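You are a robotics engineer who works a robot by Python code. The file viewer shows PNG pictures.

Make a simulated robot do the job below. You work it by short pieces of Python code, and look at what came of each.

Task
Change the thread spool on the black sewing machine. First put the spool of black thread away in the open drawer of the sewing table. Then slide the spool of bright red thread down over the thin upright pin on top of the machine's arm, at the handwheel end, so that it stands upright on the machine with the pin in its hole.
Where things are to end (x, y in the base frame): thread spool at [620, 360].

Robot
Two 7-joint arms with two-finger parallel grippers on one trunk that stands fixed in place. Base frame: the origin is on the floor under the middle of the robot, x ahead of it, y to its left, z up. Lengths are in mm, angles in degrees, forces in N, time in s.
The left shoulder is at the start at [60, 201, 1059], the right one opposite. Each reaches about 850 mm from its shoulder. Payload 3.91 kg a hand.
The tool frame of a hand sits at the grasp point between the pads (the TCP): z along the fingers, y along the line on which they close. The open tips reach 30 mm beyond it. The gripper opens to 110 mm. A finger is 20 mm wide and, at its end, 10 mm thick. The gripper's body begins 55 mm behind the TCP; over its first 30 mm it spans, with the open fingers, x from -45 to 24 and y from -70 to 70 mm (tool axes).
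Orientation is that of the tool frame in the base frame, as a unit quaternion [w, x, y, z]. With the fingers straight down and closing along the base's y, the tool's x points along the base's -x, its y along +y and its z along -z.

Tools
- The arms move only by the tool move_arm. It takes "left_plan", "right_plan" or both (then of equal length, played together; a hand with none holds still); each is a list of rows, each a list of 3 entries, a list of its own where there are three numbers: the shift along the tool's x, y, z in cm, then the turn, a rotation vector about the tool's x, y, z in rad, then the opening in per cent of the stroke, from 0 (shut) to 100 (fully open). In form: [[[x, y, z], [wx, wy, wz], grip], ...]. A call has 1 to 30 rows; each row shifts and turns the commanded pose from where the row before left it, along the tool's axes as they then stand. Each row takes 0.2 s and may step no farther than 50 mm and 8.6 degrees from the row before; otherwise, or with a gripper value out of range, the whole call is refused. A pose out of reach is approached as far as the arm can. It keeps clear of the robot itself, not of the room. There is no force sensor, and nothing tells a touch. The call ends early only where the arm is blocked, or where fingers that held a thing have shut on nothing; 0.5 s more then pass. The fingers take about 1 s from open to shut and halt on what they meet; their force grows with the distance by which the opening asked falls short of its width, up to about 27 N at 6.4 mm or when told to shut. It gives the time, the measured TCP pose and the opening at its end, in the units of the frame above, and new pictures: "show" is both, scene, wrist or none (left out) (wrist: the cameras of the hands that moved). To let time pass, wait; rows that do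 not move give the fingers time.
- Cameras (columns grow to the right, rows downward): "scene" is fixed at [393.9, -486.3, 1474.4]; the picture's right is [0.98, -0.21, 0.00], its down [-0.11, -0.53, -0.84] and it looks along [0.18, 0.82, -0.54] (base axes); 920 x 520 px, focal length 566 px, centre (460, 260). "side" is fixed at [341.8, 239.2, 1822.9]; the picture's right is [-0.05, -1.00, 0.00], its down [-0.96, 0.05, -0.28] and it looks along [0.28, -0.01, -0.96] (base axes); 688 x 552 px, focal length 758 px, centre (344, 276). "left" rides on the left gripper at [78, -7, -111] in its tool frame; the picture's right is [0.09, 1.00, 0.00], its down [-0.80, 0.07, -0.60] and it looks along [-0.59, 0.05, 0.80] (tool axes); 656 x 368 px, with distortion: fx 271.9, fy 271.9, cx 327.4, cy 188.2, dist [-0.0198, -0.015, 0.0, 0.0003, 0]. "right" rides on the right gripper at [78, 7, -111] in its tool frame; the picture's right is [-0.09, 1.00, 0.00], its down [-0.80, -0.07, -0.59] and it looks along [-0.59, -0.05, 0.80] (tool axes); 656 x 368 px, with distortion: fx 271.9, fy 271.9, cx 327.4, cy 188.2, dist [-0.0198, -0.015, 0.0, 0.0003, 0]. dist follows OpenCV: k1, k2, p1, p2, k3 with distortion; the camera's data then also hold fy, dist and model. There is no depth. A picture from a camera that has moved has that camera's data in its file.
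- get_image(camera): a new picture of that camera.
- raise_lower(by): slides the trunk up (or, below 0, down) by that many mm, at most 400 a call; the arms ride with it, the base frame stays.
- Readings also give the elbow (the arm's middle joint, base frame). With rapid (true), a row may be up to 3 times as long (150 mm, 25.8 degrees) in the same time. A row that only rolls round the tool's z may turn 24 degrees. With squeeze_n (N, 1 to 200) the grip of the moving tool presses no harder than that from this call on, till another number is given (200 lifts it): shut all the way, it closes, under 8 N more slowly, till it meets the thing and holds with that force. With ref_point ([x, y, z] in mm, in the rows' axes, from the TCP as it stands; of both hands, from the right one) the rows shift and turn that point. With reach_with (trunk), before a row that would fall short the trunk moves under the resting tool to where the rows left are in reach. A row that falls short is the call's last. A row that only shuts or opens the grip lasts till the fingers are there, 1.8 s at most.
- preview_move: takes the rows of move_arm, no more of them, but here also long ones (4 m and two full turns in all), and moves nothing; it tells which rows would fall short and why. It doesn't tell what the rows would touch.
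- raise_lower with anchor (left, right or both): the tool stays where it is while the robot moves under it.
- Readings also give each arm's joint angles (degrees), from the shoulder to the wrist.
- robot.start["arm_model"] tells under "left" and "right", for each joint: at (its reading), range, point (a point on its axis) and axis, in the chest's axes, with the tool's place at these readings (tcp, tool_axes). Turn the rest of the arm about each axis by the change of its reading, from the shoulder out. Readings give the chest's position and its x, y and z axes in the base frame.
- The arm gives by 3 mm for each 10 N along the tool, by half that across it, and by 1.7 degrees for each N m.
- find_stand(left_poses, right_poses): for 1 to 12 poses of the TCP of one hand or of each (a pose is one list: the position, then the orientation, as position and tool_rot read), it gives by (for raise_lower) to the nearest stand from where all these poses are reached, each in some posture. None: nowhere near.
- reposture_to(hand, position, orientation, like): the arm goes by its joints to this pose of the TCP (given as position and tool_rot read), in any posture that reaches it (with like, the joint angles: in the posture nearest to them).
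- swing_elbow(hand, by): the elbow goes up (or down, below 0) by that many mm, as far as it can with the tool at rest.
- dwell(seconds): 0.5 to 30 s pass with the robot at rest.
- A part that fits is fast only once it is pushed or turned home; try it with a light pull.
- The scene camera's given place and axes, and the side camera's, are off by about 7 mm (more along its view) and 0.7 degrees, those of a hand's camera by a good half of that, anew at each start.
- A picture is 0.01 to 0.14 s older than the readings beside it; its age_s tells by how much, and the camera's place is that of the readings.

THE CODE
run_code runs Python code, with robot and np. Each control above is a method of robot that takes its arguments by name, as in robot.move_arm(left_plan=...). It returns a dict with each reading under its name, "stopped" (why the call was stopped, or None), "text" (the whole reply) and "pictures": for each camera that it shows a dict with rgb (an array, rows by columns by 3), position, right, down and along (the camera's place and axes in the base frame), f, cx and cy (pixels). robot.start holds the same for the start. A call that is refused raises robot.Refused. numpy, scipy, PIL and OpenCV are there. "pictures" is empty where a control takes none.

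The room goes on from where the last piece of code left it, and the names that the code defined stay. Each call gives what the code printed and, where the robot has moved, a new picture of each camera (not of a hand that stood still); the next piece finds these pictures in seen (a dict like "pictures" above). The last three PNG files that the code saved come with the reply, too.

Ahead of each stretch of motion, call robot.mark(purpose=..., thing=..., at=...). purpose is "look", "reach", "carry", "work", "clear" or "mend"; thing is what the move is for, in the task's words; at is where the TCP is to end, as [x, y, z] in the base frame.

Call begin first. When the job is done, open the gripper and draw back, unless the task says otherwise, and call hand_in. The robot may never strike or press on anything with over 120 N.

Request:
begin()

```text
The code runs in /workdir/runs/start0.
t: 0.0
left_position: [346.8, 377.6, 1250.0]
left_tool_rot: [-0.001, 0.0, 1.0, -0.001]
left_grip_width: 110.0
left_joint angles: [5.3, -1.5, -0.6, 73.7, -20.7, 104.7, -11.7]
left_elbow: [51.5, 316.2, 1378.1]
right_position: [446.2, 5.8, 1197.9]
right_tool_rot: [-0.001, 0.0, 1.0, 0.001]
right_grip_width: 110.0
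right_joint angles: [-39.7, 33.0, -1.1, 62.8, -15.0, 96.8, 38.5]
right_elbow: [201.9, -190.0, 1367.7]
trunk travel left (down, up): [-503.0, 87.0]
chest position: [1.9, -0.1, 1060.3]
chest axes: [[1.0, 0.0004, -0.0014], [-0.0004, 1.0, -0.0009], [0.0014, 0.0009, 1.0]]
at 0 s; pictures: scene, right, left, side
```

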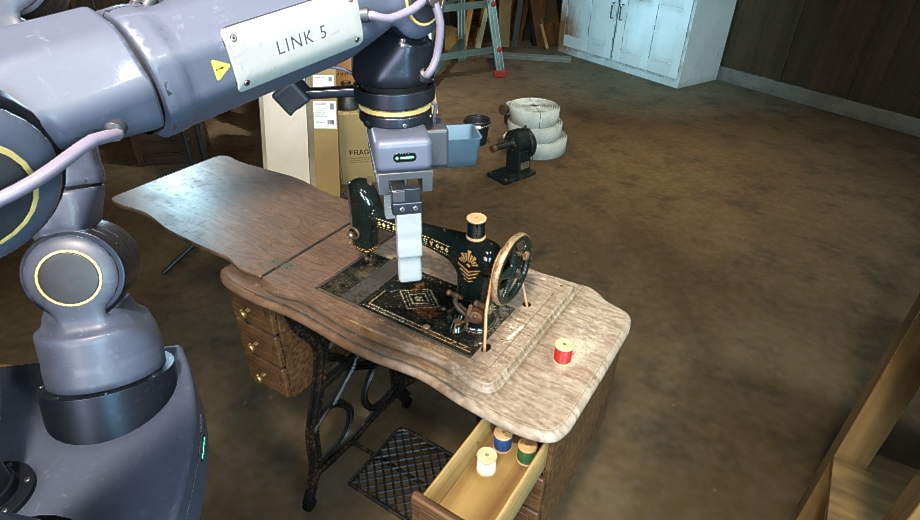

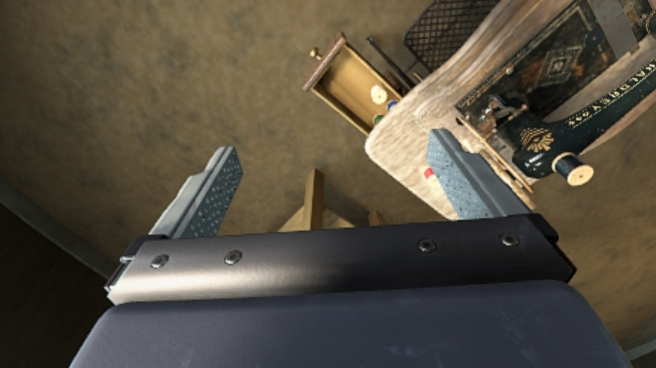

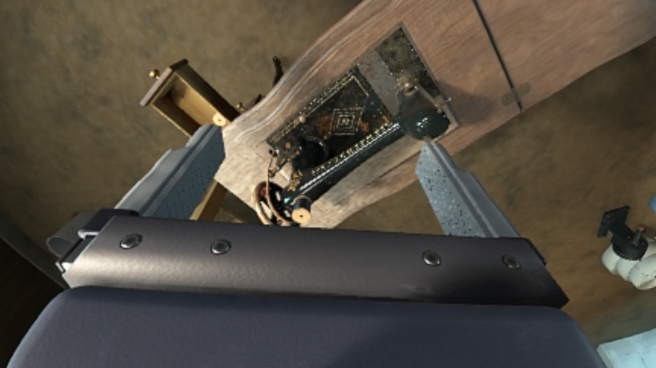

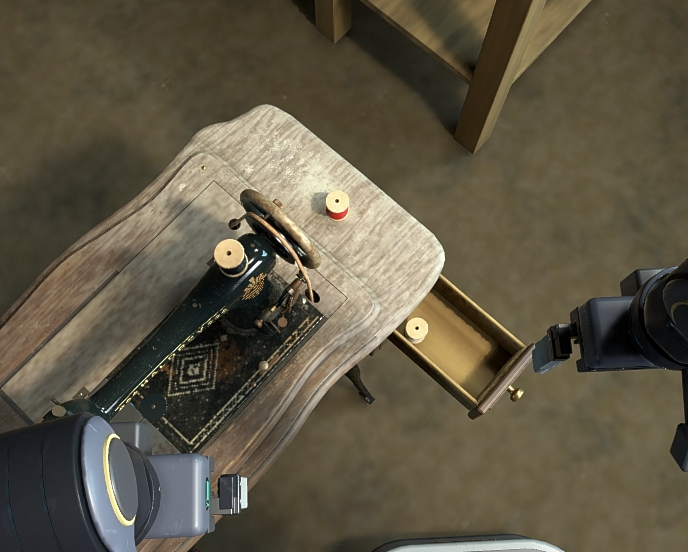

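```python
import cv2
from PIL import Image
S=robot.start
print(S.keys())
P=S['pictures']
for k,v in P.items():
    print(k,{a:b for a,b in v.items() if a!='rgb'})
print(S['arm_model'])
def crop(p,box,s,name):
    im=Image.fromarray(p['rgb']).crop(box)
    im=im.resize((im.width*s,im.height*s),Image.BICUBIC)
    im.save(name)
crop(P['scene'],(420,190,640,400),5,'a.png')
crop(P['side'],(190,160,390,340),5,'b.png')
crop(P['scene'],(400,400,580,520),6,'c.png')
```

```text
dict_keys(['stopped', 'text', 't', 'left_position', 'left_tool_rot', 'left_grip_width', 'left_joint angles', 'left_elbow', 'right_position', 'right_tool_rot', 'right_grip_width', 'right_joint angles', 'right_elbow', 'trunk travel left (down, up)', 'chest position', 'chest axes', 'pictures', 'arm_model'])
scene {'position': array([ 393.9, -486.3, 1474.4]), 'right': array([ 0.9771, -0.2128,  0.    ]), 'down': array([-0.1144, -0.5256, -0.843 ]), 'along': array([ 0.1794,  0.8237, -0.5379]), 'f': 565.6, 'cx': 460.0, 'cy': 260.0, 'age_s': 0.021}
right {'position': array([ 366.9,   12.6, 1309.3]), 'right': array([ 8.700e-02,  9.962e-01, -9.000e-04]), 'down': array([ 0.8014, -0.0694,  0.5941]), 'along': array([ 0.5918, -0.0524, -0.8044]), 'f': 271.9, 'cx': 327.4, 'cy': 188.2, 'fy': 271.9, 'dist': array([-0.0198, -0.015 ,  0.    ,  0.0003,  0.    ]), 'model': 'radial', 'age_s': 0.03}
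left {'position': array([ 270.4,  372.8, 1361.7]), 'right': array([-0.0894,  0.9961,  0.0014]), 'down': array([0.801 , 0.071 , 0.5944]), 'along': array([ 0.5919,  0.0542, -0.8042]), 'f': 271.9, 'cx': 327.4, 'cy': 188.2, 'fy': 271.9, 'dist': array([-0.0198, -0.015 ,  0.    ,  0.0003,  0.    ]), 'model': 'radial', 'age_s': 0.018}
side {'position': array([ 341.8,  239.2, 1822.9]), 'right': array([-0.0502, -0.9987,  0.    ]), 'down': array([-0.9589,  0.0482, -0.2798]), 'along': array([ 0.2794, -0.014 , -0.9601]), 'f': 758.3, 'cx': 344.0, 'cy': 276.0, 'age_s': 0.024}
{'left': {'at': [5.26, -1.5, -0.57, 73.67, -20.66, 104.72, -11.66], 'range': [[-129.0, 129.0], [-84.0, 118.0], [-147.0, 147.0], [2.0, 152.0], [-164.0, 164.0], [-115.0, 115.0], [-172.0, 172.0]], 'point': [[58.7, 145.4, -150.8], [58.5, 200.5, 0.5], [55.7, 234.9, 95.8], [49.2, 315.3, 318.3], [143.8, 334.8, 343.8], [344.6, 376.3, 398.1], [344.7, 376.4, 328.1]], 'axis': [[-0.0013, 0.3421, 0.9397], [-0.0911, 0.9357, -0.3408], [0.0274, -0.3397, -0.9401], [-0.101, 0.9347, -0.3407], [-0.9467, -0.1956, -0.256], [-0.2025, 0.9793, 0.0005], [-0.0018, -0.0008, 1.0]], 'slides': [False, False, False, False, False, False, False], 'tcp': [345.0, 376.5, 193.1], 'tool_axes': [[-1.0, -0.0004, -0.0018], [-0.0004, 1.0, 0.0008], [0.0018, 0.0008, -1.0]]}, 'right': {'at': [-39.68, 32.97, -1.07, 62.77, -15.05, 96.84, 38.55], 'range': [[-129.0, 129.0], [-84.0, 118.0], [-147.0, 147.0], [2.0, 152.0], [-164.0, 164.0], [-115.0, 115.0], [-172.0, 172.0]], 'point': [[58.7, -147.0, -151.0], [58.5, -202.3, 0.1], [100.8, -198.5, 92.2], [199.7, -189.5, 307.0], [277.1, -127.7, 319.1], [441.8, 3.6, 344.8], [441.9, 3.7, 274.8]], 'axis': [[0.0013, 0.3437, -0.9391], [-0.6388, 0.7228, 0.2636], [0.4176, 0.038, 0.9078], [-0.6267, 0.7355, 0.2575], [0.7761, 0.6189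, 0.1211], [-0.6235, 0.7819, -0.0002], [0.0017, 0.0011, -1.0]], 'slides': [False, False, False, False, False, False, False], 'tcp': [442.1, 3.8, 139.8], 'tool_axes': [[-1.0, -0.0004, -0.0017], [-0.0004, 1.0, 0.0011], [0.0017, 0.0011, -1.0]]}}
at 0 s; pictures: a.png, b.png, c.png
```

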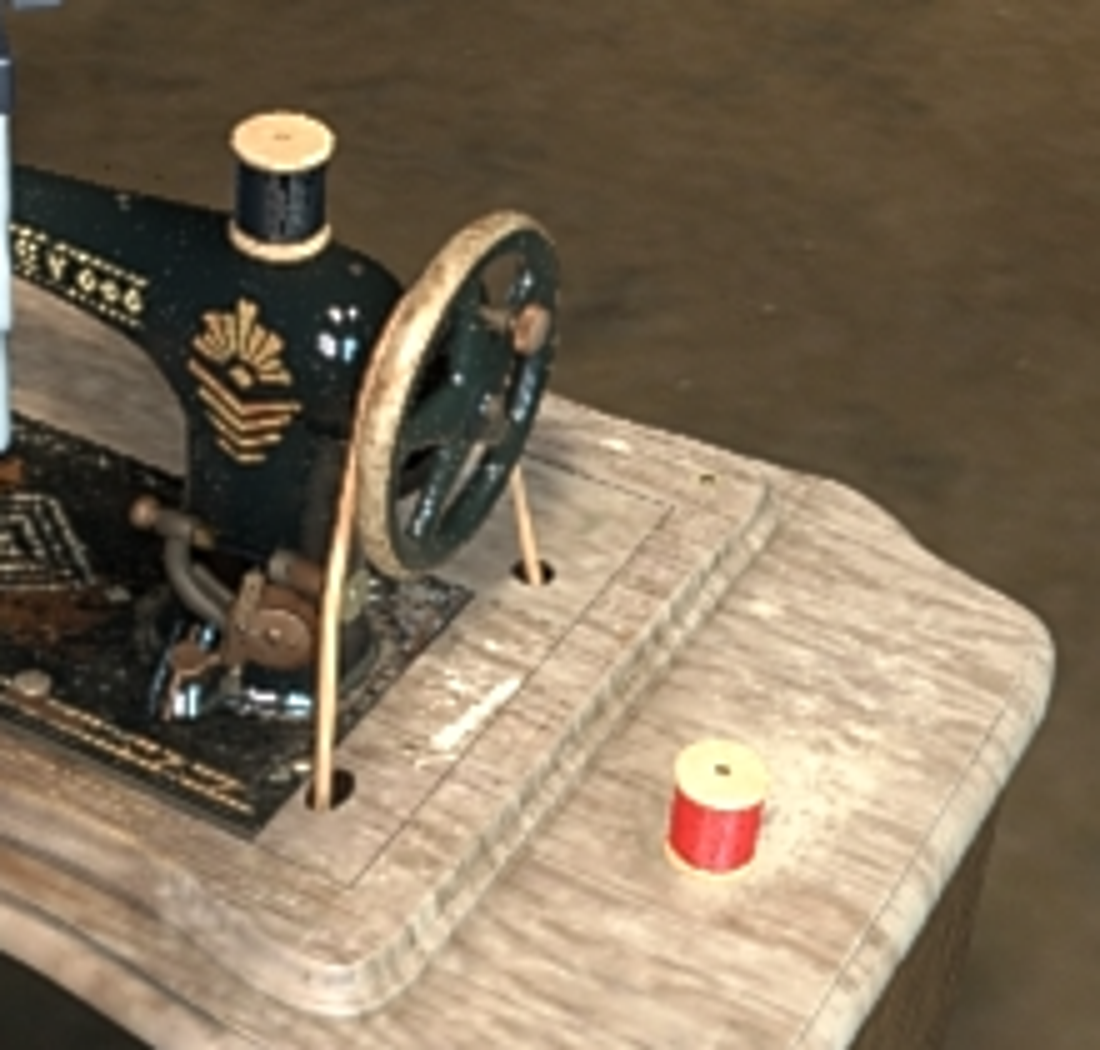

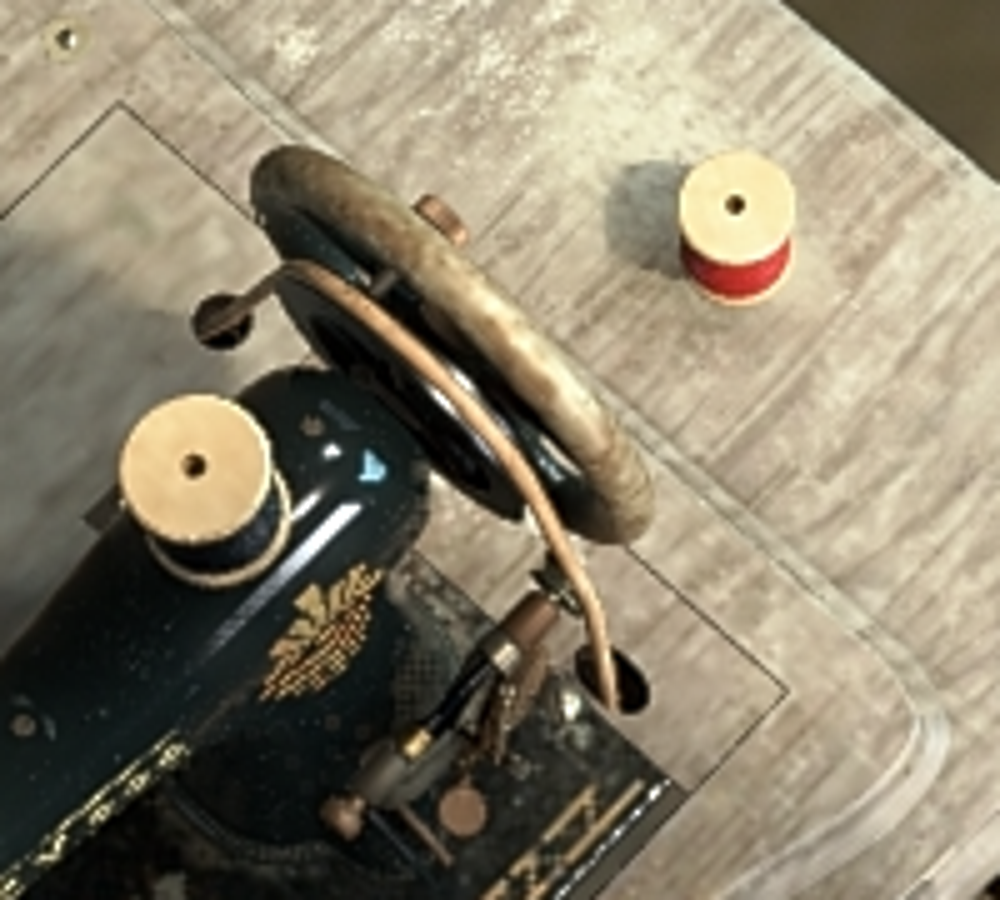

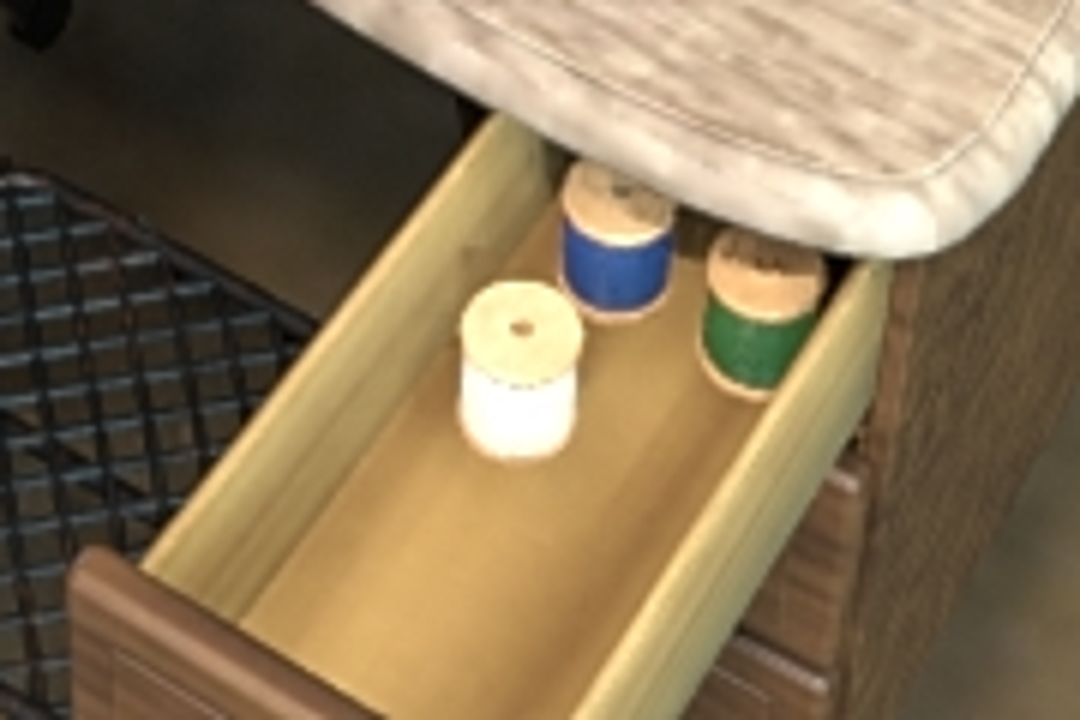

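```python
crop(P['right'],(290,20,470,200),6,'a.png')
crop(P['right'],(440,40,656,220),5,'b.png')
crop(P['side'],(370,250,560,430),6,'c.png')
```

```text
at 0 s; pictures: a.png, b.png, c.png
```

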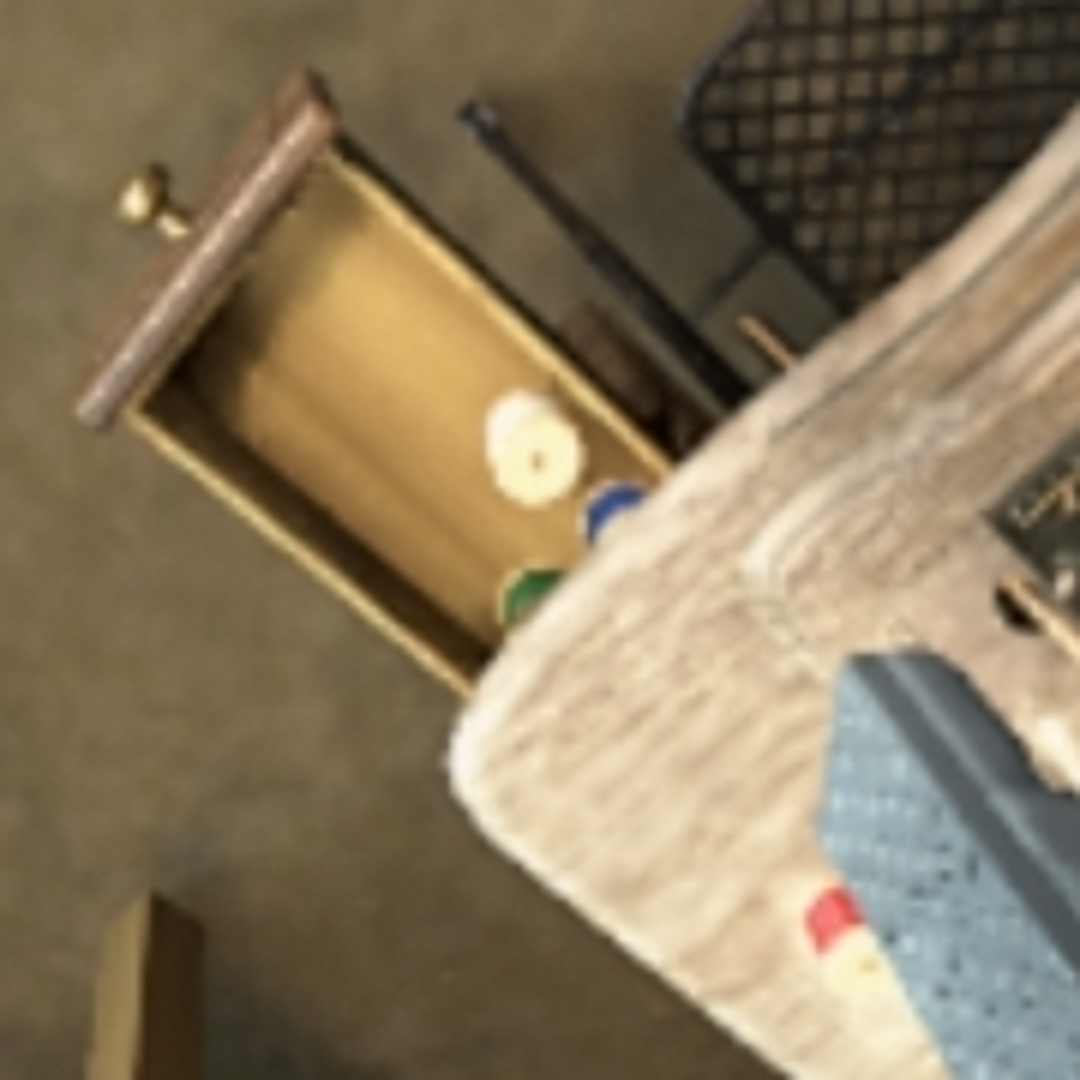

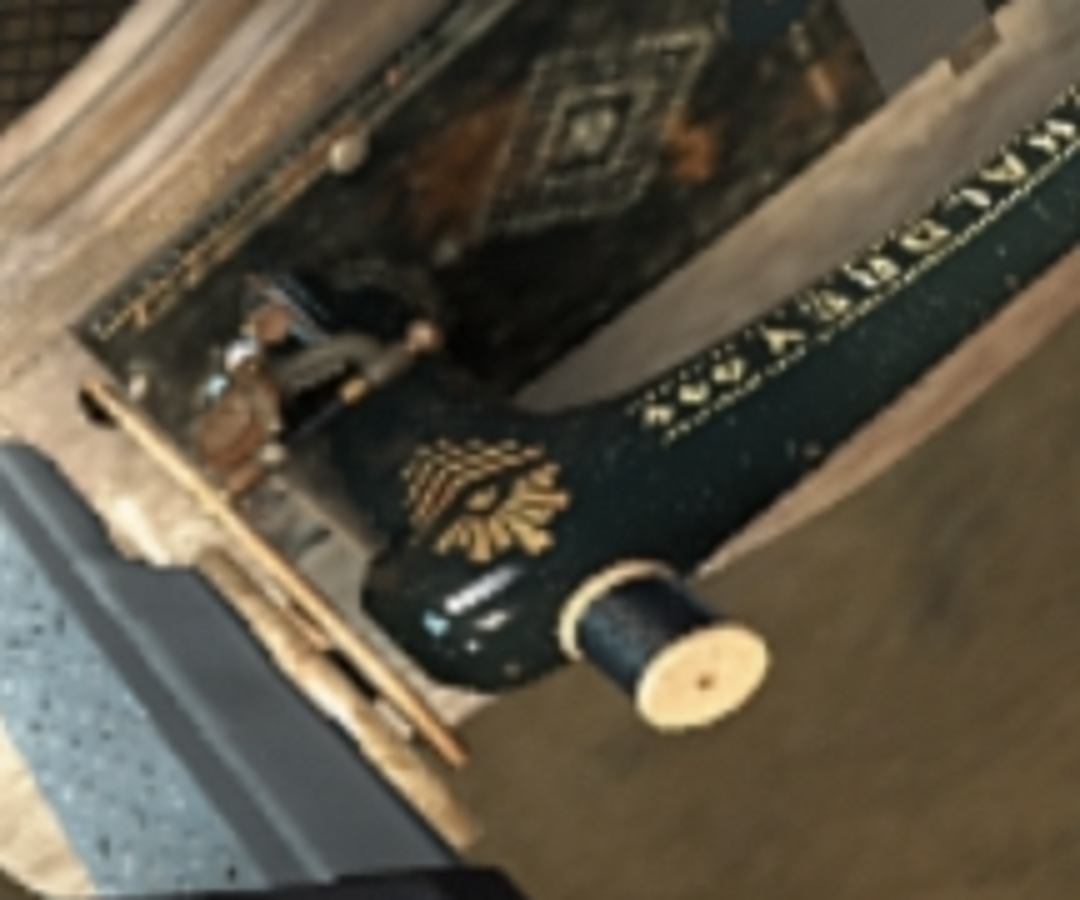

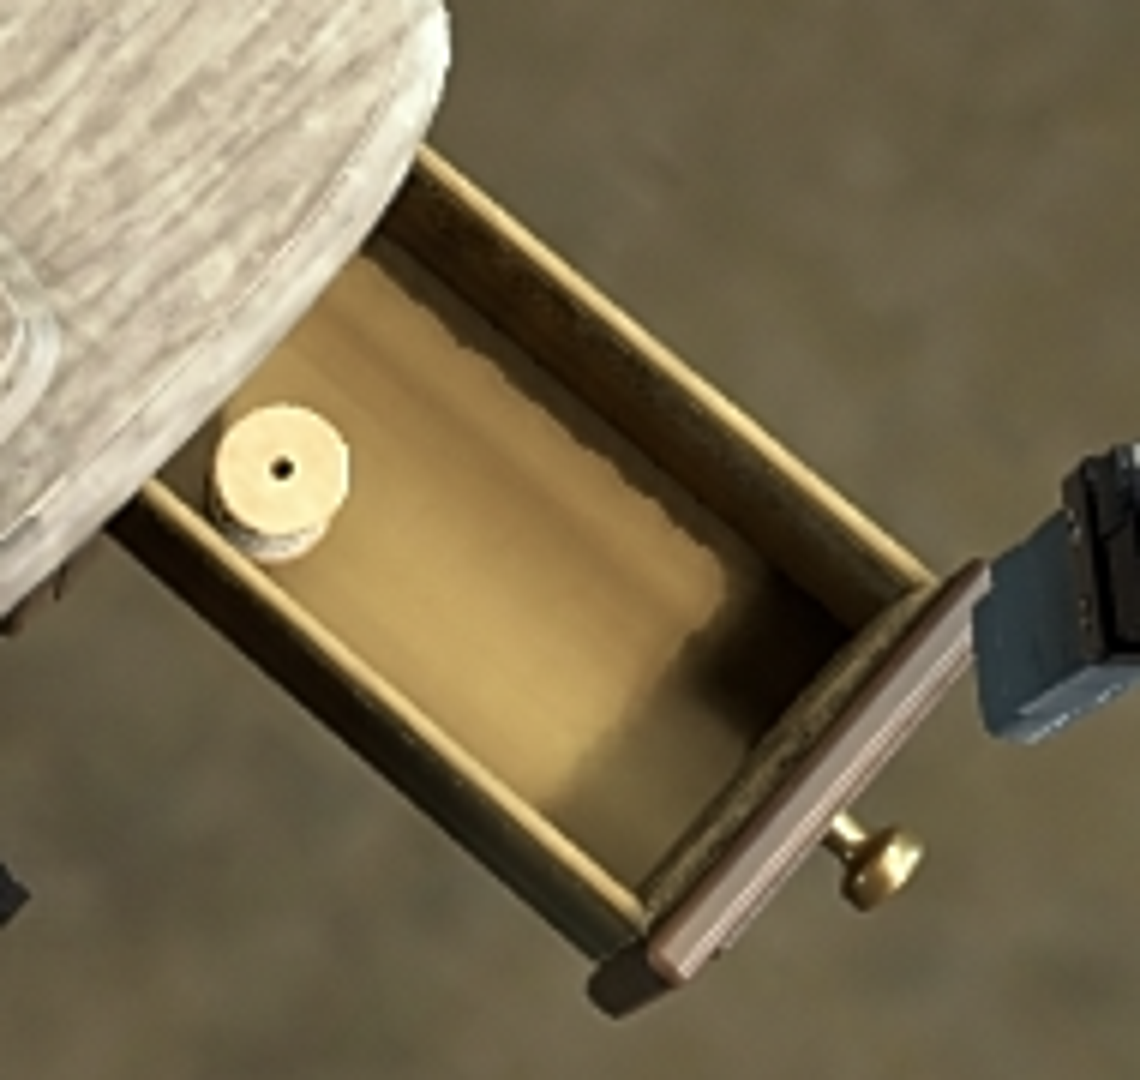

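```python
crop(P['left'],(230,100,390,240),7,'a.png')
crop(P['left'],(120,40,280,180),6,'b.png')
```

```text
at 0 s; pictures: a.png, b.png
```

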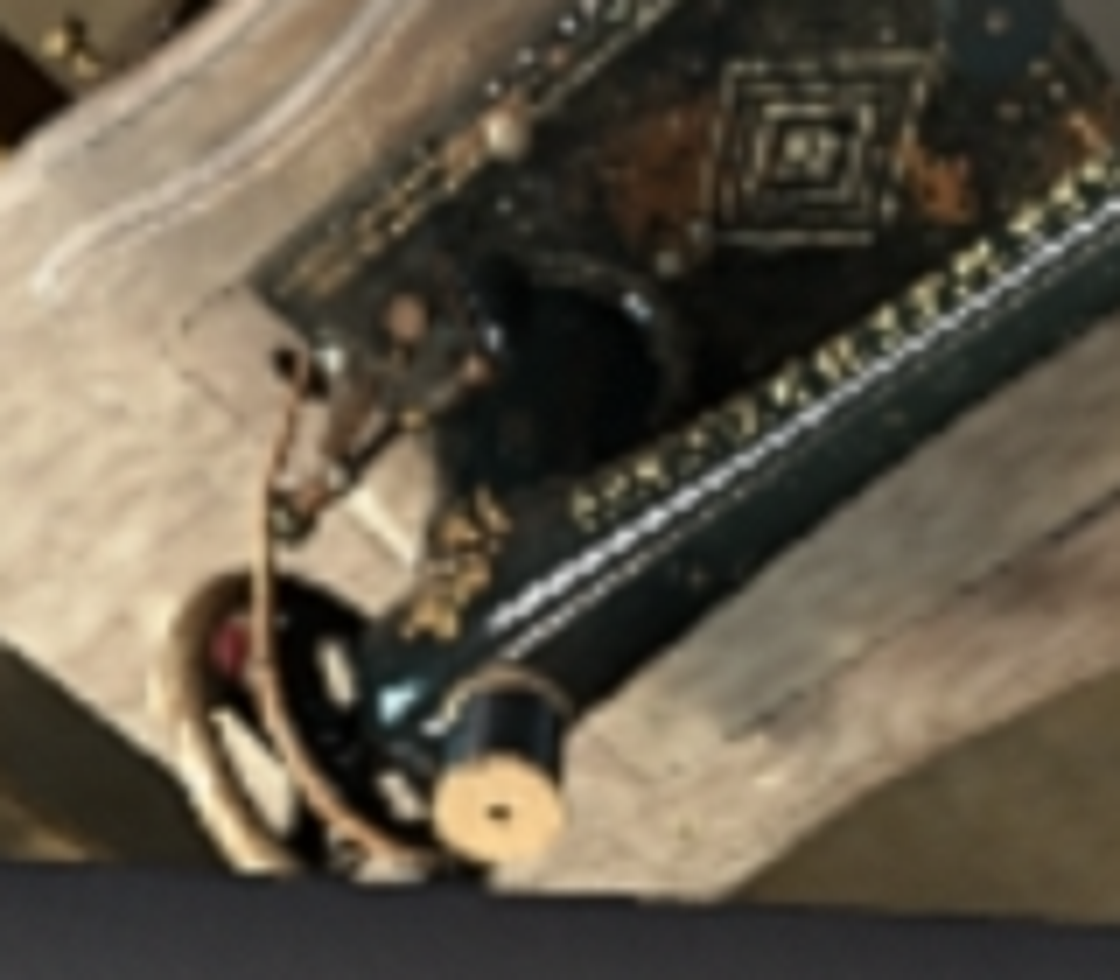

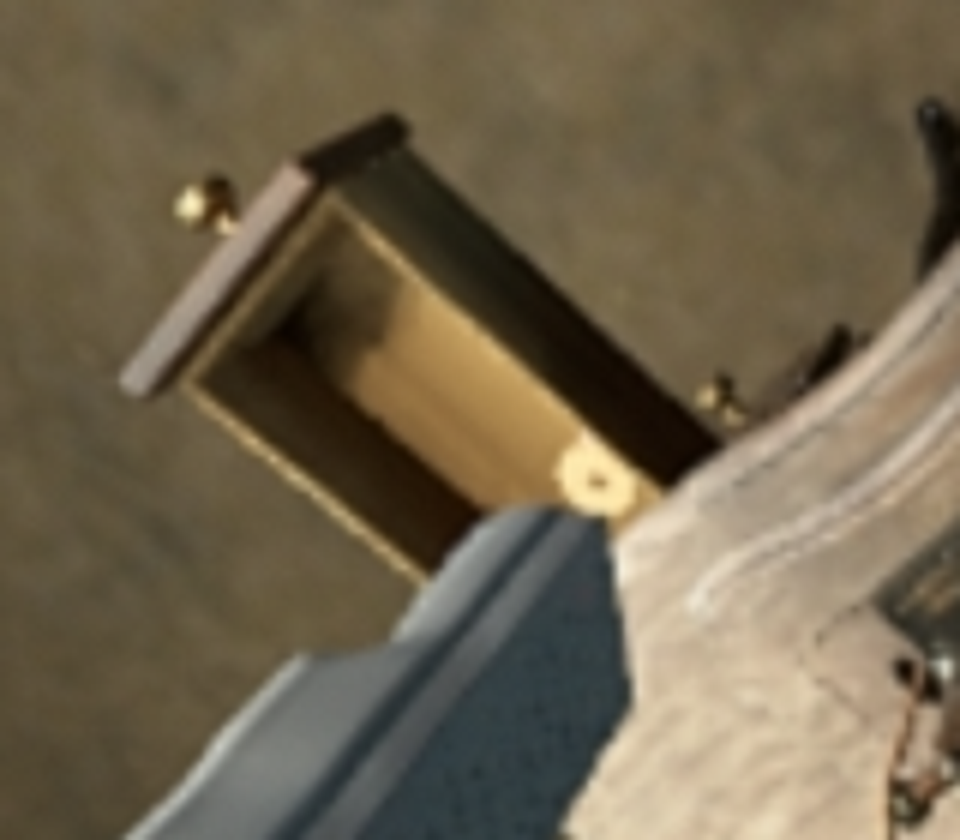

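```python
from scipy.spatial.transform import Rotation as Rot
from scipy.optimize import least_squares
np.set_printoptions(precision=2,suppress=True,linewidth=150)
def camR(p):
    R=np.array([p['right'],p['down'],p['along']],float).T
    u,s,vt=np.linalg.svd(R); return u@vt
def proj(p,X,d=None):
    R=camR(p); c=np.array(p['position'],float)
    if d is not None:
        c=c+R@d[:3]; R=R@Rot.from_rotvec(np.radians(d[3:6])).as_matrix()
    q=(np.atleast_2d(X)-c)@R
    x=q[:,0]/q[:,2]; y=q[:,1]/q[:,2]
    if 'dist' in p:
        k1,k2,p1,p2,k3=p['dist']; r2=x*x+y*y; f=1+k1*r2+k2*r2**2+k3*r2**3
        x,y=x*f+2*p1*x*y+p2*(r2+2*x*x), y*f+p1*(r2+2*y*y)+2*p2*x*y
    o=np.c_[p['f']*x+p['cx'],p.get('fy',p['f'])*y+p['cy']]
    return o[0] if np.ndim(X)==1 else o
def ray(p,uv,d=None):
    R=camR(p); c=np.array(p['position'],float)
    if d is not None:
        c=c+R@d[:3]; R=R@Rot.from_rotvec(np.radians(d[3:6])).as_matrix()
    x=(uv[0]-p['cx'])/p['f']; y=(uv[1]-p['cy'])/p.get('fy',p['f'])
    if 'dist' in p:
        k1,k2,p1,p2,k3=p['dist']; x0,y0=x,y
        for i in range(30):
            r2=x*x+y*y; f=1+k1*r2+k2*r2**2+k3*r2**3
            x,y=(x0-2*p1*x*y-p2*(r2+2*x*x))/f,(y0-p1*(r2+2*y*y)-2*p2*x*y)/f
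    v=R@np.array([x,y,1.]); return c,v/np.linalg.norm(v)
def onz(p,uv,z,d=None):
    c,v=ray(p,uv,d); return c+v*(z-c[2])/v[2]
def tri(rays):
    A=np.zeros((3,3));b=np.zeros(3)
    for c,v in rays:
        M=np.eye(3)-np.outer(v,v);A+=M;b+=M@c
    X=np.linalg.solve(A,b)
    return X,[np.linalg.norm(np.cross(X-c,v)) for c,v in rays]
obs={
'black':dict(scene=(420+283/5,190+137/5),side=(190+195/5,160+465/5),right=(440+703/5,40+678/5),left=(230+499/7,100+811/7)),
'red':dict(scene=(420+722/5,190+770/5),side=(190+736/5,160+204/5),right=(290+868/6,20+965/6)),
'white':dict(scene=(400+522/6,400+328/6),side=(370+282/6,250+468/6),right=(290+537/6,20+461/6),left=(120+598/6,40+482/6)),
'screw':dict(side=(263.5,366.5),right=(440+346/5,40+152/5),left=(230+505/7,100+135/7),scene=(420+31/5,190+685/5)),
'bedc':dict(scene=(420+255/5,190+838/5),side=(190+690/5,160+790/5),right=(440+68/5,40+328/5),left=(230+247/7,100+280/7)),
'dA':dict(side=(370+640/6,250+915/6),right=(290+328/6,20+155/6),left=(120+332/6,40+198/6)),
'dB':dict(side=(370+930/6,250+585/6),right=(290+135/6,20+415/6),left=(120+190/6,40+385/6)),
'knob':dict(side=(370+885/6,250+868/6),right=(290+143/6,20+195/6),left=(120+203/6,40+202/6)),
'ball':dict(scene=(420+145/5,190+512/5),side=(190+343/5,160+817/5),right=(440+423/5,40+335/5),left=(230+476/7,100+368/7)),
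'disc':dict(side=(190+462/5,160+812/5),right=(440+268/5,40+325/5),left=(230+406/7,100+317/7)),
}
for n,o in obs.items():
    X,e=tri([ray(P[k],uv) for k,uv in o.items()]); print(n,X,np.array(e))
cams=['scene','side','right','left']; names=list(obs)
sig={'scene':[4,4,7,.4,.4,.4],'side':[4,4,7,.4,.4,.4],'right':[2.3,2.3,3,.25,.25,.25],'left':[2.3,2.3,3,.25,.25,.25]}
X0=np.array([tri([ray(P[k],uv) for k,uv in obs[n].items()])[0] for n in names])
def res(z):
    D={k:z[6*i:6*i+6] for i,k in enumerate(cams)}; X=z[24:].reshape(-1,3); r=[]
    for k in cams: r+=list(D[k]/sig[k])
    for n,x in zip(names,X):
        for k,uv in obs[n].items(): r+=list((proj(P[k],x,D[k])-uv)/(0.3 if n in('black','red','white') else 0.6))
    return np.array(r)
s=least_squares(res,np.r_[np.zeros(24),X0.ravel()])
D={k:s.x[6*i:6*i+6] for i,k in enumerate(cams)}; XX=dict(zip(names,s.x[24:].reshape(-1,3)))
print(D);print(XX);print(s.cost)
```

```text
black [ 608.34  356.52 1000.32] [6.62 6.37 5.56 4.88]
red [745.37 228.41 801.41] [4.21 6.72 4.21]
white [576.86 115.56 684.43] [5.18 7.56 1.98 3.42]
screw [512.19 338.95 789.36] [6.94 5.32 3.68 5.23]
bedc [577.53 250.99 777.59] [4.6  7.81 4.05 5.09]
dA [460.96  37.48 702.28] [4.06 1.41 5.21]
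dB [539.37 -38.89 705.38] [3.86 3.44 4.47]
knob [472.1  -27.76 679.57] [3.96 1.8  4.55]
ball [555.6  337.44 863.39] [5.14 7.09 5.11 4.14]
disc [572.12 311.56 801.8 ] [4.55 2.04 3.84]
{'scene': array([ 0.78,  3.55,  4.29, -0.52,  0.2 , -0.8 ]), 'side': array([-1.09,  2.1 ,  5.72, -0.27,  0.01, -0.2 ]), 'right': array([-1.14,  0.99, -2.49,  0.21, -0.13,  0.2 ]), 'left': array([ 0.98,  0.59,  0.19, -0.05,  0.18,  0.04])}
{'black': array([610.54, 358.27, 992.07]), 'red': array([749.56, 229.78, 787.75]), 'white': array([580.92, 114.85, 668.15]), 'screw': array([514.97, 342.17, 773.68]), 'bedc': array([581.09, 251.78, 764.15]), 'dA': array([459.46,  38.27, 697.74]), 'dB': array([537.8 , -39.  , 701.16]), 'knob': array([470.64, -27.6 , 674.36]), 'ball': array([558.59, 340.13, 850.67]), 'disc': array([569.77, 312.81, 801.65])}
16.57961220546739
at 0 s; pictures: none, as the robot has not moved
```

```python
from scipy.spatial.transform import Slerp
from scipy.interpolate import BSpline
def q2R(q): return Rot.from_quat([q[1],q[2],q[3],q[0]])
def R2q(R): x,y,z,w=R.as_quat(); return [w,x,y,z]
Rdown=q2R([0,0,1,0])
def ori(yaw,tilt=0): return Rot.from_euler('z',yaw,degrees=True)*Rot.from_euler('y',-tilt,degrees=True)*Rdown
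print(ori(43,30).as_matrix())
def rows_from(p0,R0,poses):
    rows=[];p,R=np.array(p0,float),R0
    for (q,Q,g) in poses:
        rows.append([[float(a) for a in R.inv().apply(np.array(q,float)-p)/10],[float(a) for a in (R.inv()*Q).as_rotvec()],float(g)])
        p,R=np.array(q,float),Q
    return rows
p0=np.array(S['left_position']);R0=q2R(S['left_tool_rot'])
seq=[((611,358,1060),ori(0),55),((611,358,987),ori(0),55),((611,358,1040),ori(0),30),((550,230,1010),ori(20),30),((530,40,790),ori(44),30),((530,40,662),ori(44),30),((530,40,800),ori(44),50),((700,185,850),ori(44,30),55),((744,224,783),ori(44,30),55),((720,205,1040),ori(35,30),30),((604,358,1040),ori(0,30),30),((604,358,987),ori(0,30),30)]
r=robot.preview_move(left_plan=rows_from(p0,R0,seq)); print(r['text'])
# geometry
for n,uv,z in [('wheel near',(315,262),915),('wheel far',(245,195),915),('tbl edge1',(370+420/6,250+145/6),742),('tbl edge2',(370+140/6,250+490/6),742),('wallA',(370+150/6,250+485/6),699),('wallB',(370+420/6,250+152/6),699)]:
    print(n,onz(P['side'],uv,z,D['side']))
def T(o): return tri([ray(P[k],uv,D[k]) for k,uv in o.items()])
print('floor corner',T(dict(side=(370+775/6,250+570/6),left=(120+283/6,40+330/6))))
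print('front top A',T(dict(side=(370+668/6,250+968/6),left=(120+300/6,40+175/6),right=(290+322/6,20+112/6),scene=(400+92/6,400+558/6))))
print('front top B',T(dict(side=(370+985/6,250+568/6),left=(120+133/6,40+388/6),right=(290+92/6,20+417/6))))
print('crank',T(dict(side=(190+440/5,160+220/5),scene=(420+530/5,190+328/5))))
def circ(c,r,n=72):
    a=np.linspace(0,2*np.pi,n); return np.array(c)+np.c_[r*np.cos(a),r*np.sin(a),0*a]
def overlay(p,box,s,curves,name,d=None,gamma=1):
    im=np.array(Image.fromarray(p['rgb']).crop(box).resize(((box[2]-box[0])*s,(box[3]-box[1])*s),Image.BICUBIC))
    im=(255*(im/255.)**gamma).astype(np.uint8)
    for c in curves:
        uv=(proj(p,np.atleast_2d(c),d)-box[:2])*s
        for u in uv: cv2.circle(im,(int(u[0]),int(u[1])),1,(0,255,0),-1)
    if name: Image.fromarray(im).save(name)
    return im
ims=[]
for n,k in [('black','scene'),('black','right'),('red','scene'),('white','scene')]:
    u=proj(P[k],XX[n]-[0,0,20],D[k]).astype(int); box=(u[0]-25,u[1]-25,u[0]+25,u[1]+25)
    ims.append(overlay(P[k],box,10,[circ(XX[n],17),circ(XX[n]-[0,0,42],17)],None,D[k]))
Image.fromarray(np.vstack([np.hstack(ims[:2]),np.hstack(ims[2:])])).save('a.png')
```

```text
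[[-0.63 -0.68  0.37]
 [-0.59  0.73  0.34]
 [-0.5   0.   -0.87]]
every row is in reach
wheel near [618.98 262.44 915.  ]
wheel far [712.48 348.4  915.  ]
tbl edge1 [644.87  83.14 742.  ]
tbl edge2 [561.82 157.53 742.  ]
wallA [571.79 151.63 699.  ]
wallB [655.15  77.   699.  ]
floor corner (array([543.03, -20.22, 642.08]), [np.float64(11.523247416074934), np.float64(11.523247416075138)])
front top A (array([446.  ,  35.66, 713.21]), [np.float64(1.042759211229804), np.float64(0.7189888355923688), np.float64(1.2765164232304684), np.float64(1.8548787597113623)])
front top B (array([536.02, -51.9 , 714.65]), [np.float64(2.5326769503666737), np.float64(1.5333043995056586), np.float64(1.1471977821395198)])
crank (array([689.02, 305.02, 937.29]), [np.float64(0.37874170521418626), np.float64(0.378741705214037)])
at 0 s; pictures: scene, side, a.png
```

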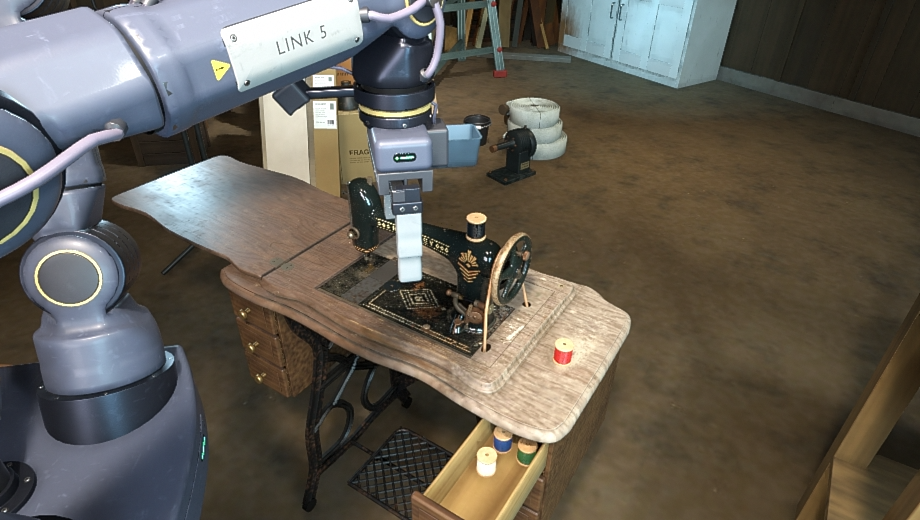

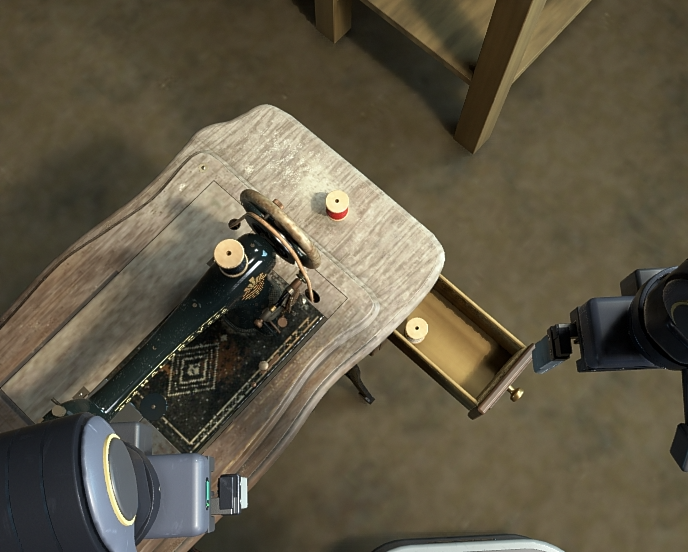

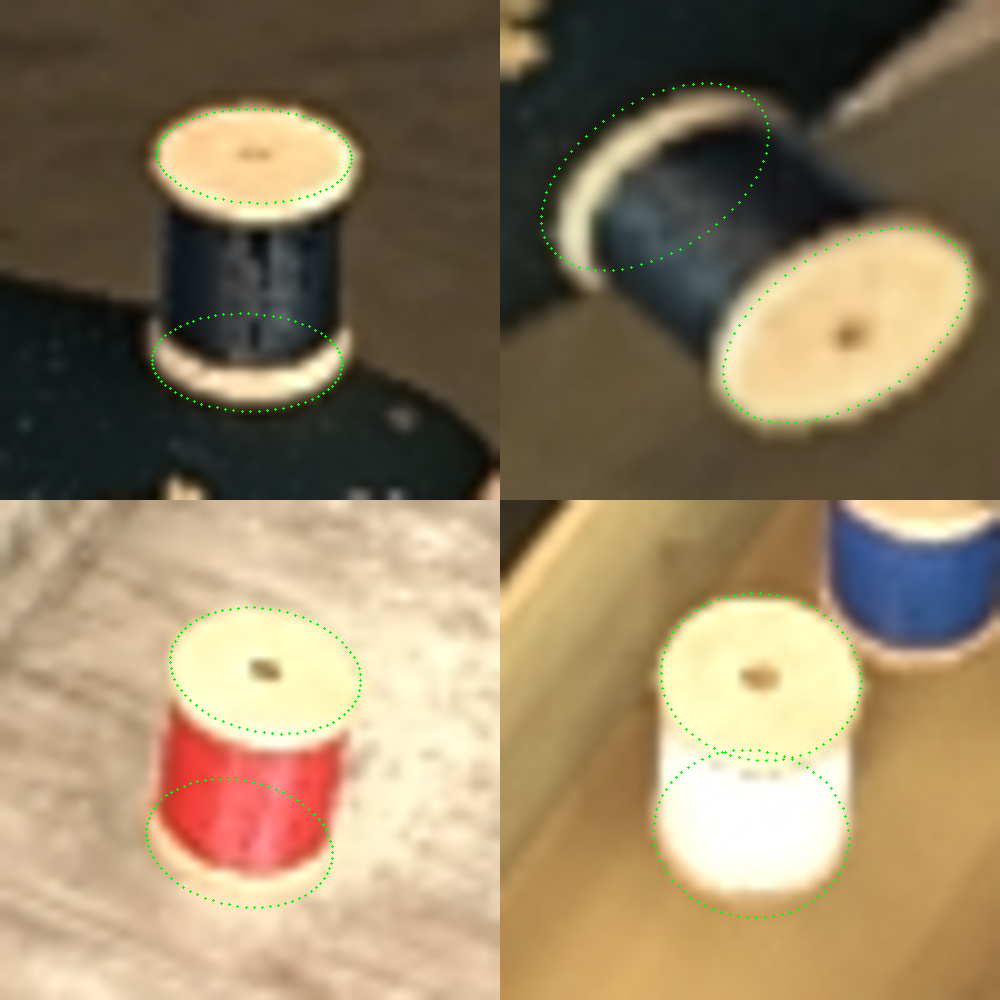

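```python
from math import comb
state=dict(p=p0.copy(),R=R0,g=100.0)
LOG=[]
def bez(pts,m=400):
    pts=np.array(pts,float);n=len(pts)-1;t=np.linspace(0,1,m)[:,None]
    return sum(comb(n,i)*t**i*(1-t)**(n-i)*pts[i] for i in range(n+1))
def path(ctrl,R1,g1,n,rspan=(0,1),gspan=(0,1),start=None):
    st=start or state
    c=bez([st['p']]+list(ctrl)); L=np.r_[0,np.cumsum(np.linalg.norm(np.diff(c,axis=0),axis=1))]
    sl=Slerp([0,1],Rot.concatenate([st['R'],R1])); out=[]
    for i in range(1,n+1):
        t=i/n; s=(1-np.cos(np.pi*t))/2
        q=np.array([np.interp(s*L[-1],L,c[:,k]) for k in range(3)])
        a=np.clip((t-rspan[0])/(rspan[1]-rspan[0]),0,1); a=(1-np.cos(np.pi*a))/2
        b=np.clip((t-gspan[0])/(gspan[1]-gspan[0]),0,1)
        out.append((q,sl(a),st['g']+(g1-st['g'])*b))
    return out
def check(poses):
    rows=rows_from(state['p'],state['R'],poses)
    print('rows',len(rows),'max step',max(np.linalg.norm(r[0]) for r in rows)*10,'max turn',np.degrees(max(np.linalg.norm(r[1]) for r in rows)))
    return rows
def go(poses,**kw):
    rows=check(poses)
    r=robot.move_arm(left_plan=rows,show='both',**kw)
    state.update(p=np.array(poses[-1][0],float),R=poses[-1][1],g=poses[-1][2])
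    print(r['text'])
    print('err pos',np.array(r['left_position'])-state['p'],'rot',np.degrees((q2R(r['left_tool_rot'])*state['R'].inv()).as_rotvec()))
    LOG.append(r); return r
robot.mark(purpose='reach',thing='spool of black thread',at=[611,358,1045])
r=go(path([(520,365,1220),(611,358,1150),(611,358,1045)],ori(0),55,14))
crop(r['pictures']['left'],(200,60,460,280),4,'a.png')
```

```text
rows 14 max step 40.666613304606656 max turn 0.018030518457125708
t: 4.0
left_position: [613.4, 358.8, 1046.6]
left_tool_rot: [-0.001, 0.0, 1.0, 0.001]
left_grip_width: 60.9
left_joint angles: [7.9, 46.1, -0.9, 43.6, -19.3, 87.4, -8.1]
left_elbow: [299.5, 314.0, 1267.4]
right_position: [446.2, 6.1, 1198.3]
right_tool_rot: [-0.001, 0.0, 1.0, 0.0]
right_grip_width: 110.0
right_joint angles: [-39.8, 32.9, -1.0, 62.8, -15.1, 97.0, 38.7]
right_elbow: [200.6, -188.4, 1364.7]
left joints allow a turn about the tool's z of: [170.0, -190.0]
trunk travel left (down, up): [-503.0, 87.0]
chest position: [2.7, 1.8, 1059.3]
chest axes: [[1.0, 0.0, -0.0022], [0.0, 1.0, -0.0008], [0.0022, 0.0008, 1.0]]
err pos [2.4 0.8 1.6] rot [ 0.11  0.11 -0.  ]
at 4 s; pictures: scene, left, side, a.png
```

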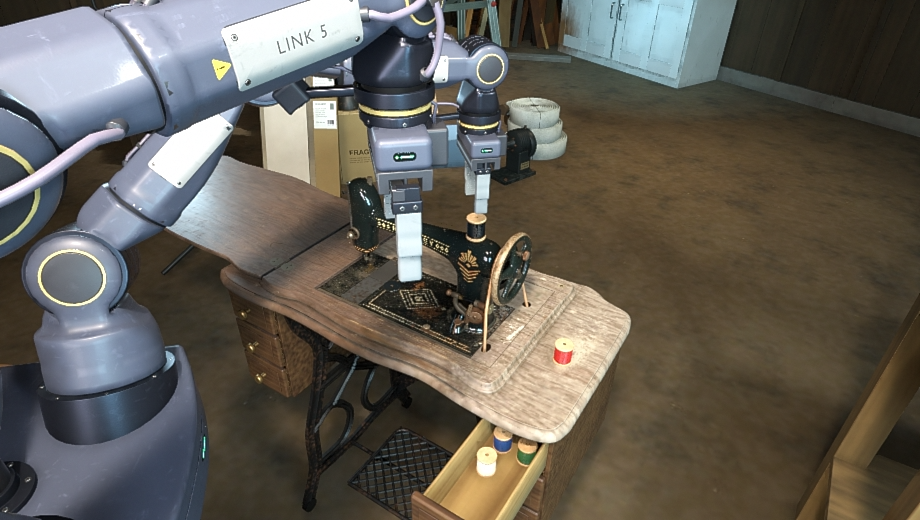

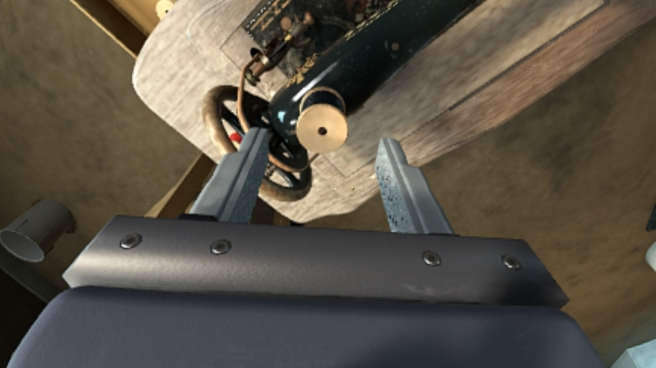

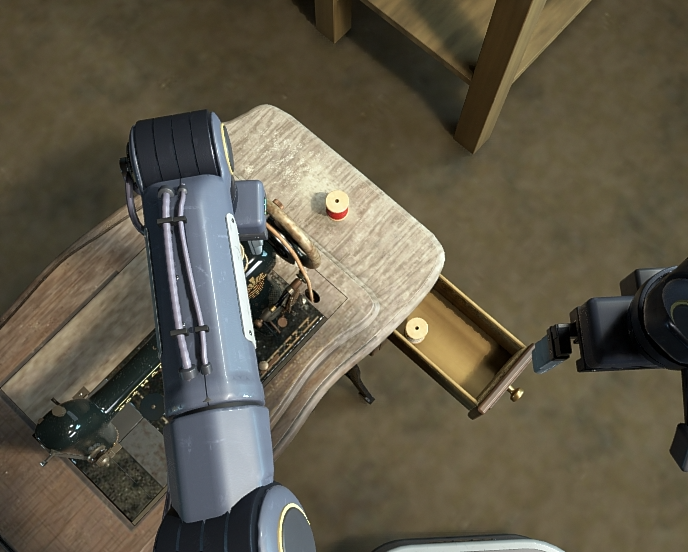

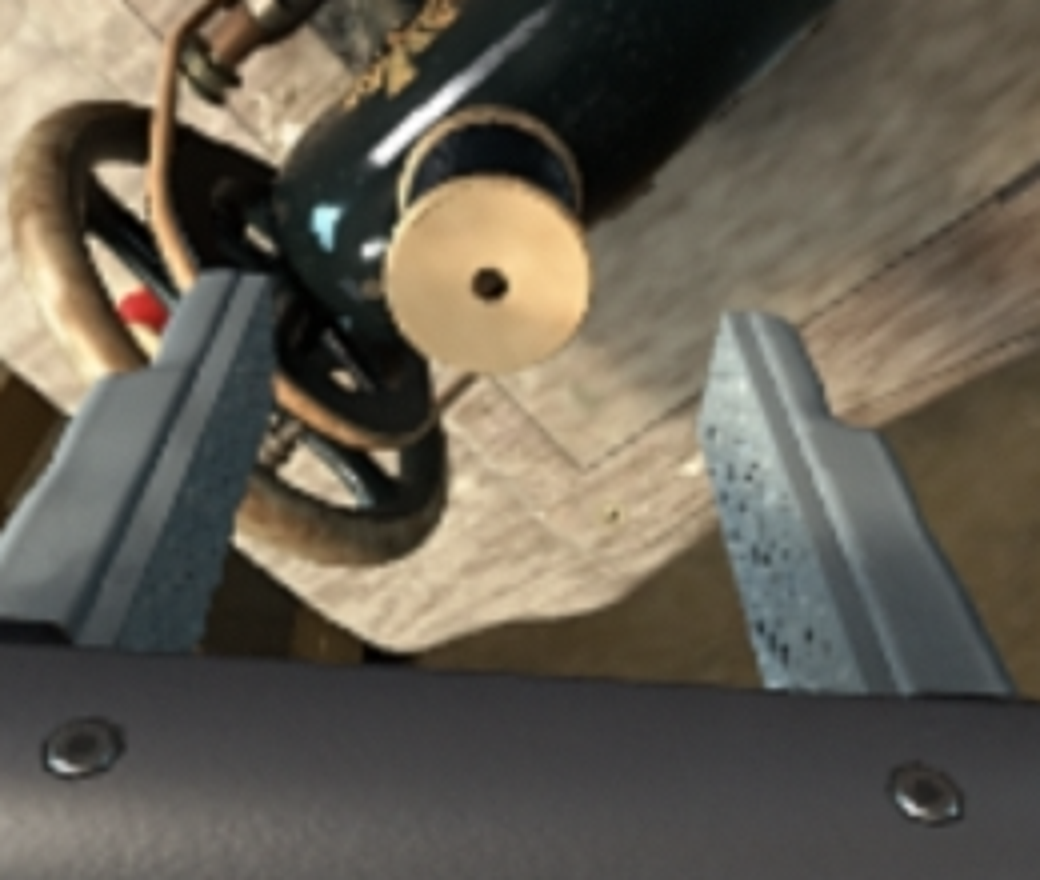

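```python
r1=r; L1=r['pictures']['left']
def tool(r): return np.array(r['left_position']),q2R(r['left_tool_rot'])
tp,tR=tool(r1)
print('cam in tool',tR.inv().apply(L1['position']-tp), R0.inv().apply(P['left']['position']-p0))
print(tR.inv().as_matrix()@camR(L1))
print({a:b for a,b in seen['left'].items() if a!='rgb'})
print({a:b for a,b in L1.items() if a!='rgb'})
def fing(r,w=None):
    tp,tR=tool(r); w=w or r['left_grip_width']; out=[]
    for sy in(-1,1):
        pts=[[10,sy*w/2,z] for z in np.linspace(-20,30,26)]+[[x,sy*w/2,30] for x in np.linspace(-10,10,11)]+[[-10,sy*w/2,z] for z in np.linspace(-20,30,26)]
        out.append(tp+tR.apply(pts))
    return out
overlay(L1,(220,70,440,240),5,fing(r1)+[circ(XX['black'],17.3),circ(XX['black']-[0,0,39],17.3)],'a.png',None)
uv=(200+489/4,60+284/4)
print(onz(L1,uv,992),onz(L1,uv,992,D['left']))
sc=r1['pictures']['scene']
overlay(sc,(440,150,520,250),10,fing(r1)+[circ(XX['black'],17.3)],'b.png',D['scene'])
```

```text
cam in tool [  79.23   -5.87 -112.65] [  76.62   -5.02 -111.54]
[[ 0.09 -0.8  -0.59]
 [ 1.    0.07  0.05]
 [ 0.   -0.6   0.8 ]]
{'position': array([ 534.4,  352.7, 1159.4]), 'right': array([-0.09,  1.  ,  0.  ]), 'down': array([0.8 , 0.07, 0.59]), 'along': array([ 0.59,  0.05, -0.8 ]), 'f': 271.9, 'cx': 327.4, 'cy': 188.2, 'fy': 271.9, 'dist': array([-0.02, -0.01,  0.  ,  0.  ,  0.  ]), 'model': 'radial', 'age_s': 0.029}
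{'position': array([ 534.4,  352.7, 1159.4]), 'right': array([-0.09,  1.  ,  0.  ]), 'down': array([0.8 , 0.07, 0.59]), 'along': array([ 0.59,  0.05, -0.8 ]), 'f': 271.9, 'cx': 327.4, 'cy': 188.2, 'fy': 271.9, 'dist': array([-0.02, -0.01,  0.  ,  0.  ,  0.  ]), 'model': 'radial', 'age_s': 0.029}
[610.79 356.4  992.  ] [611.51 358.06 992.  ]
at 4 s; pictures: a.png, b.png
```

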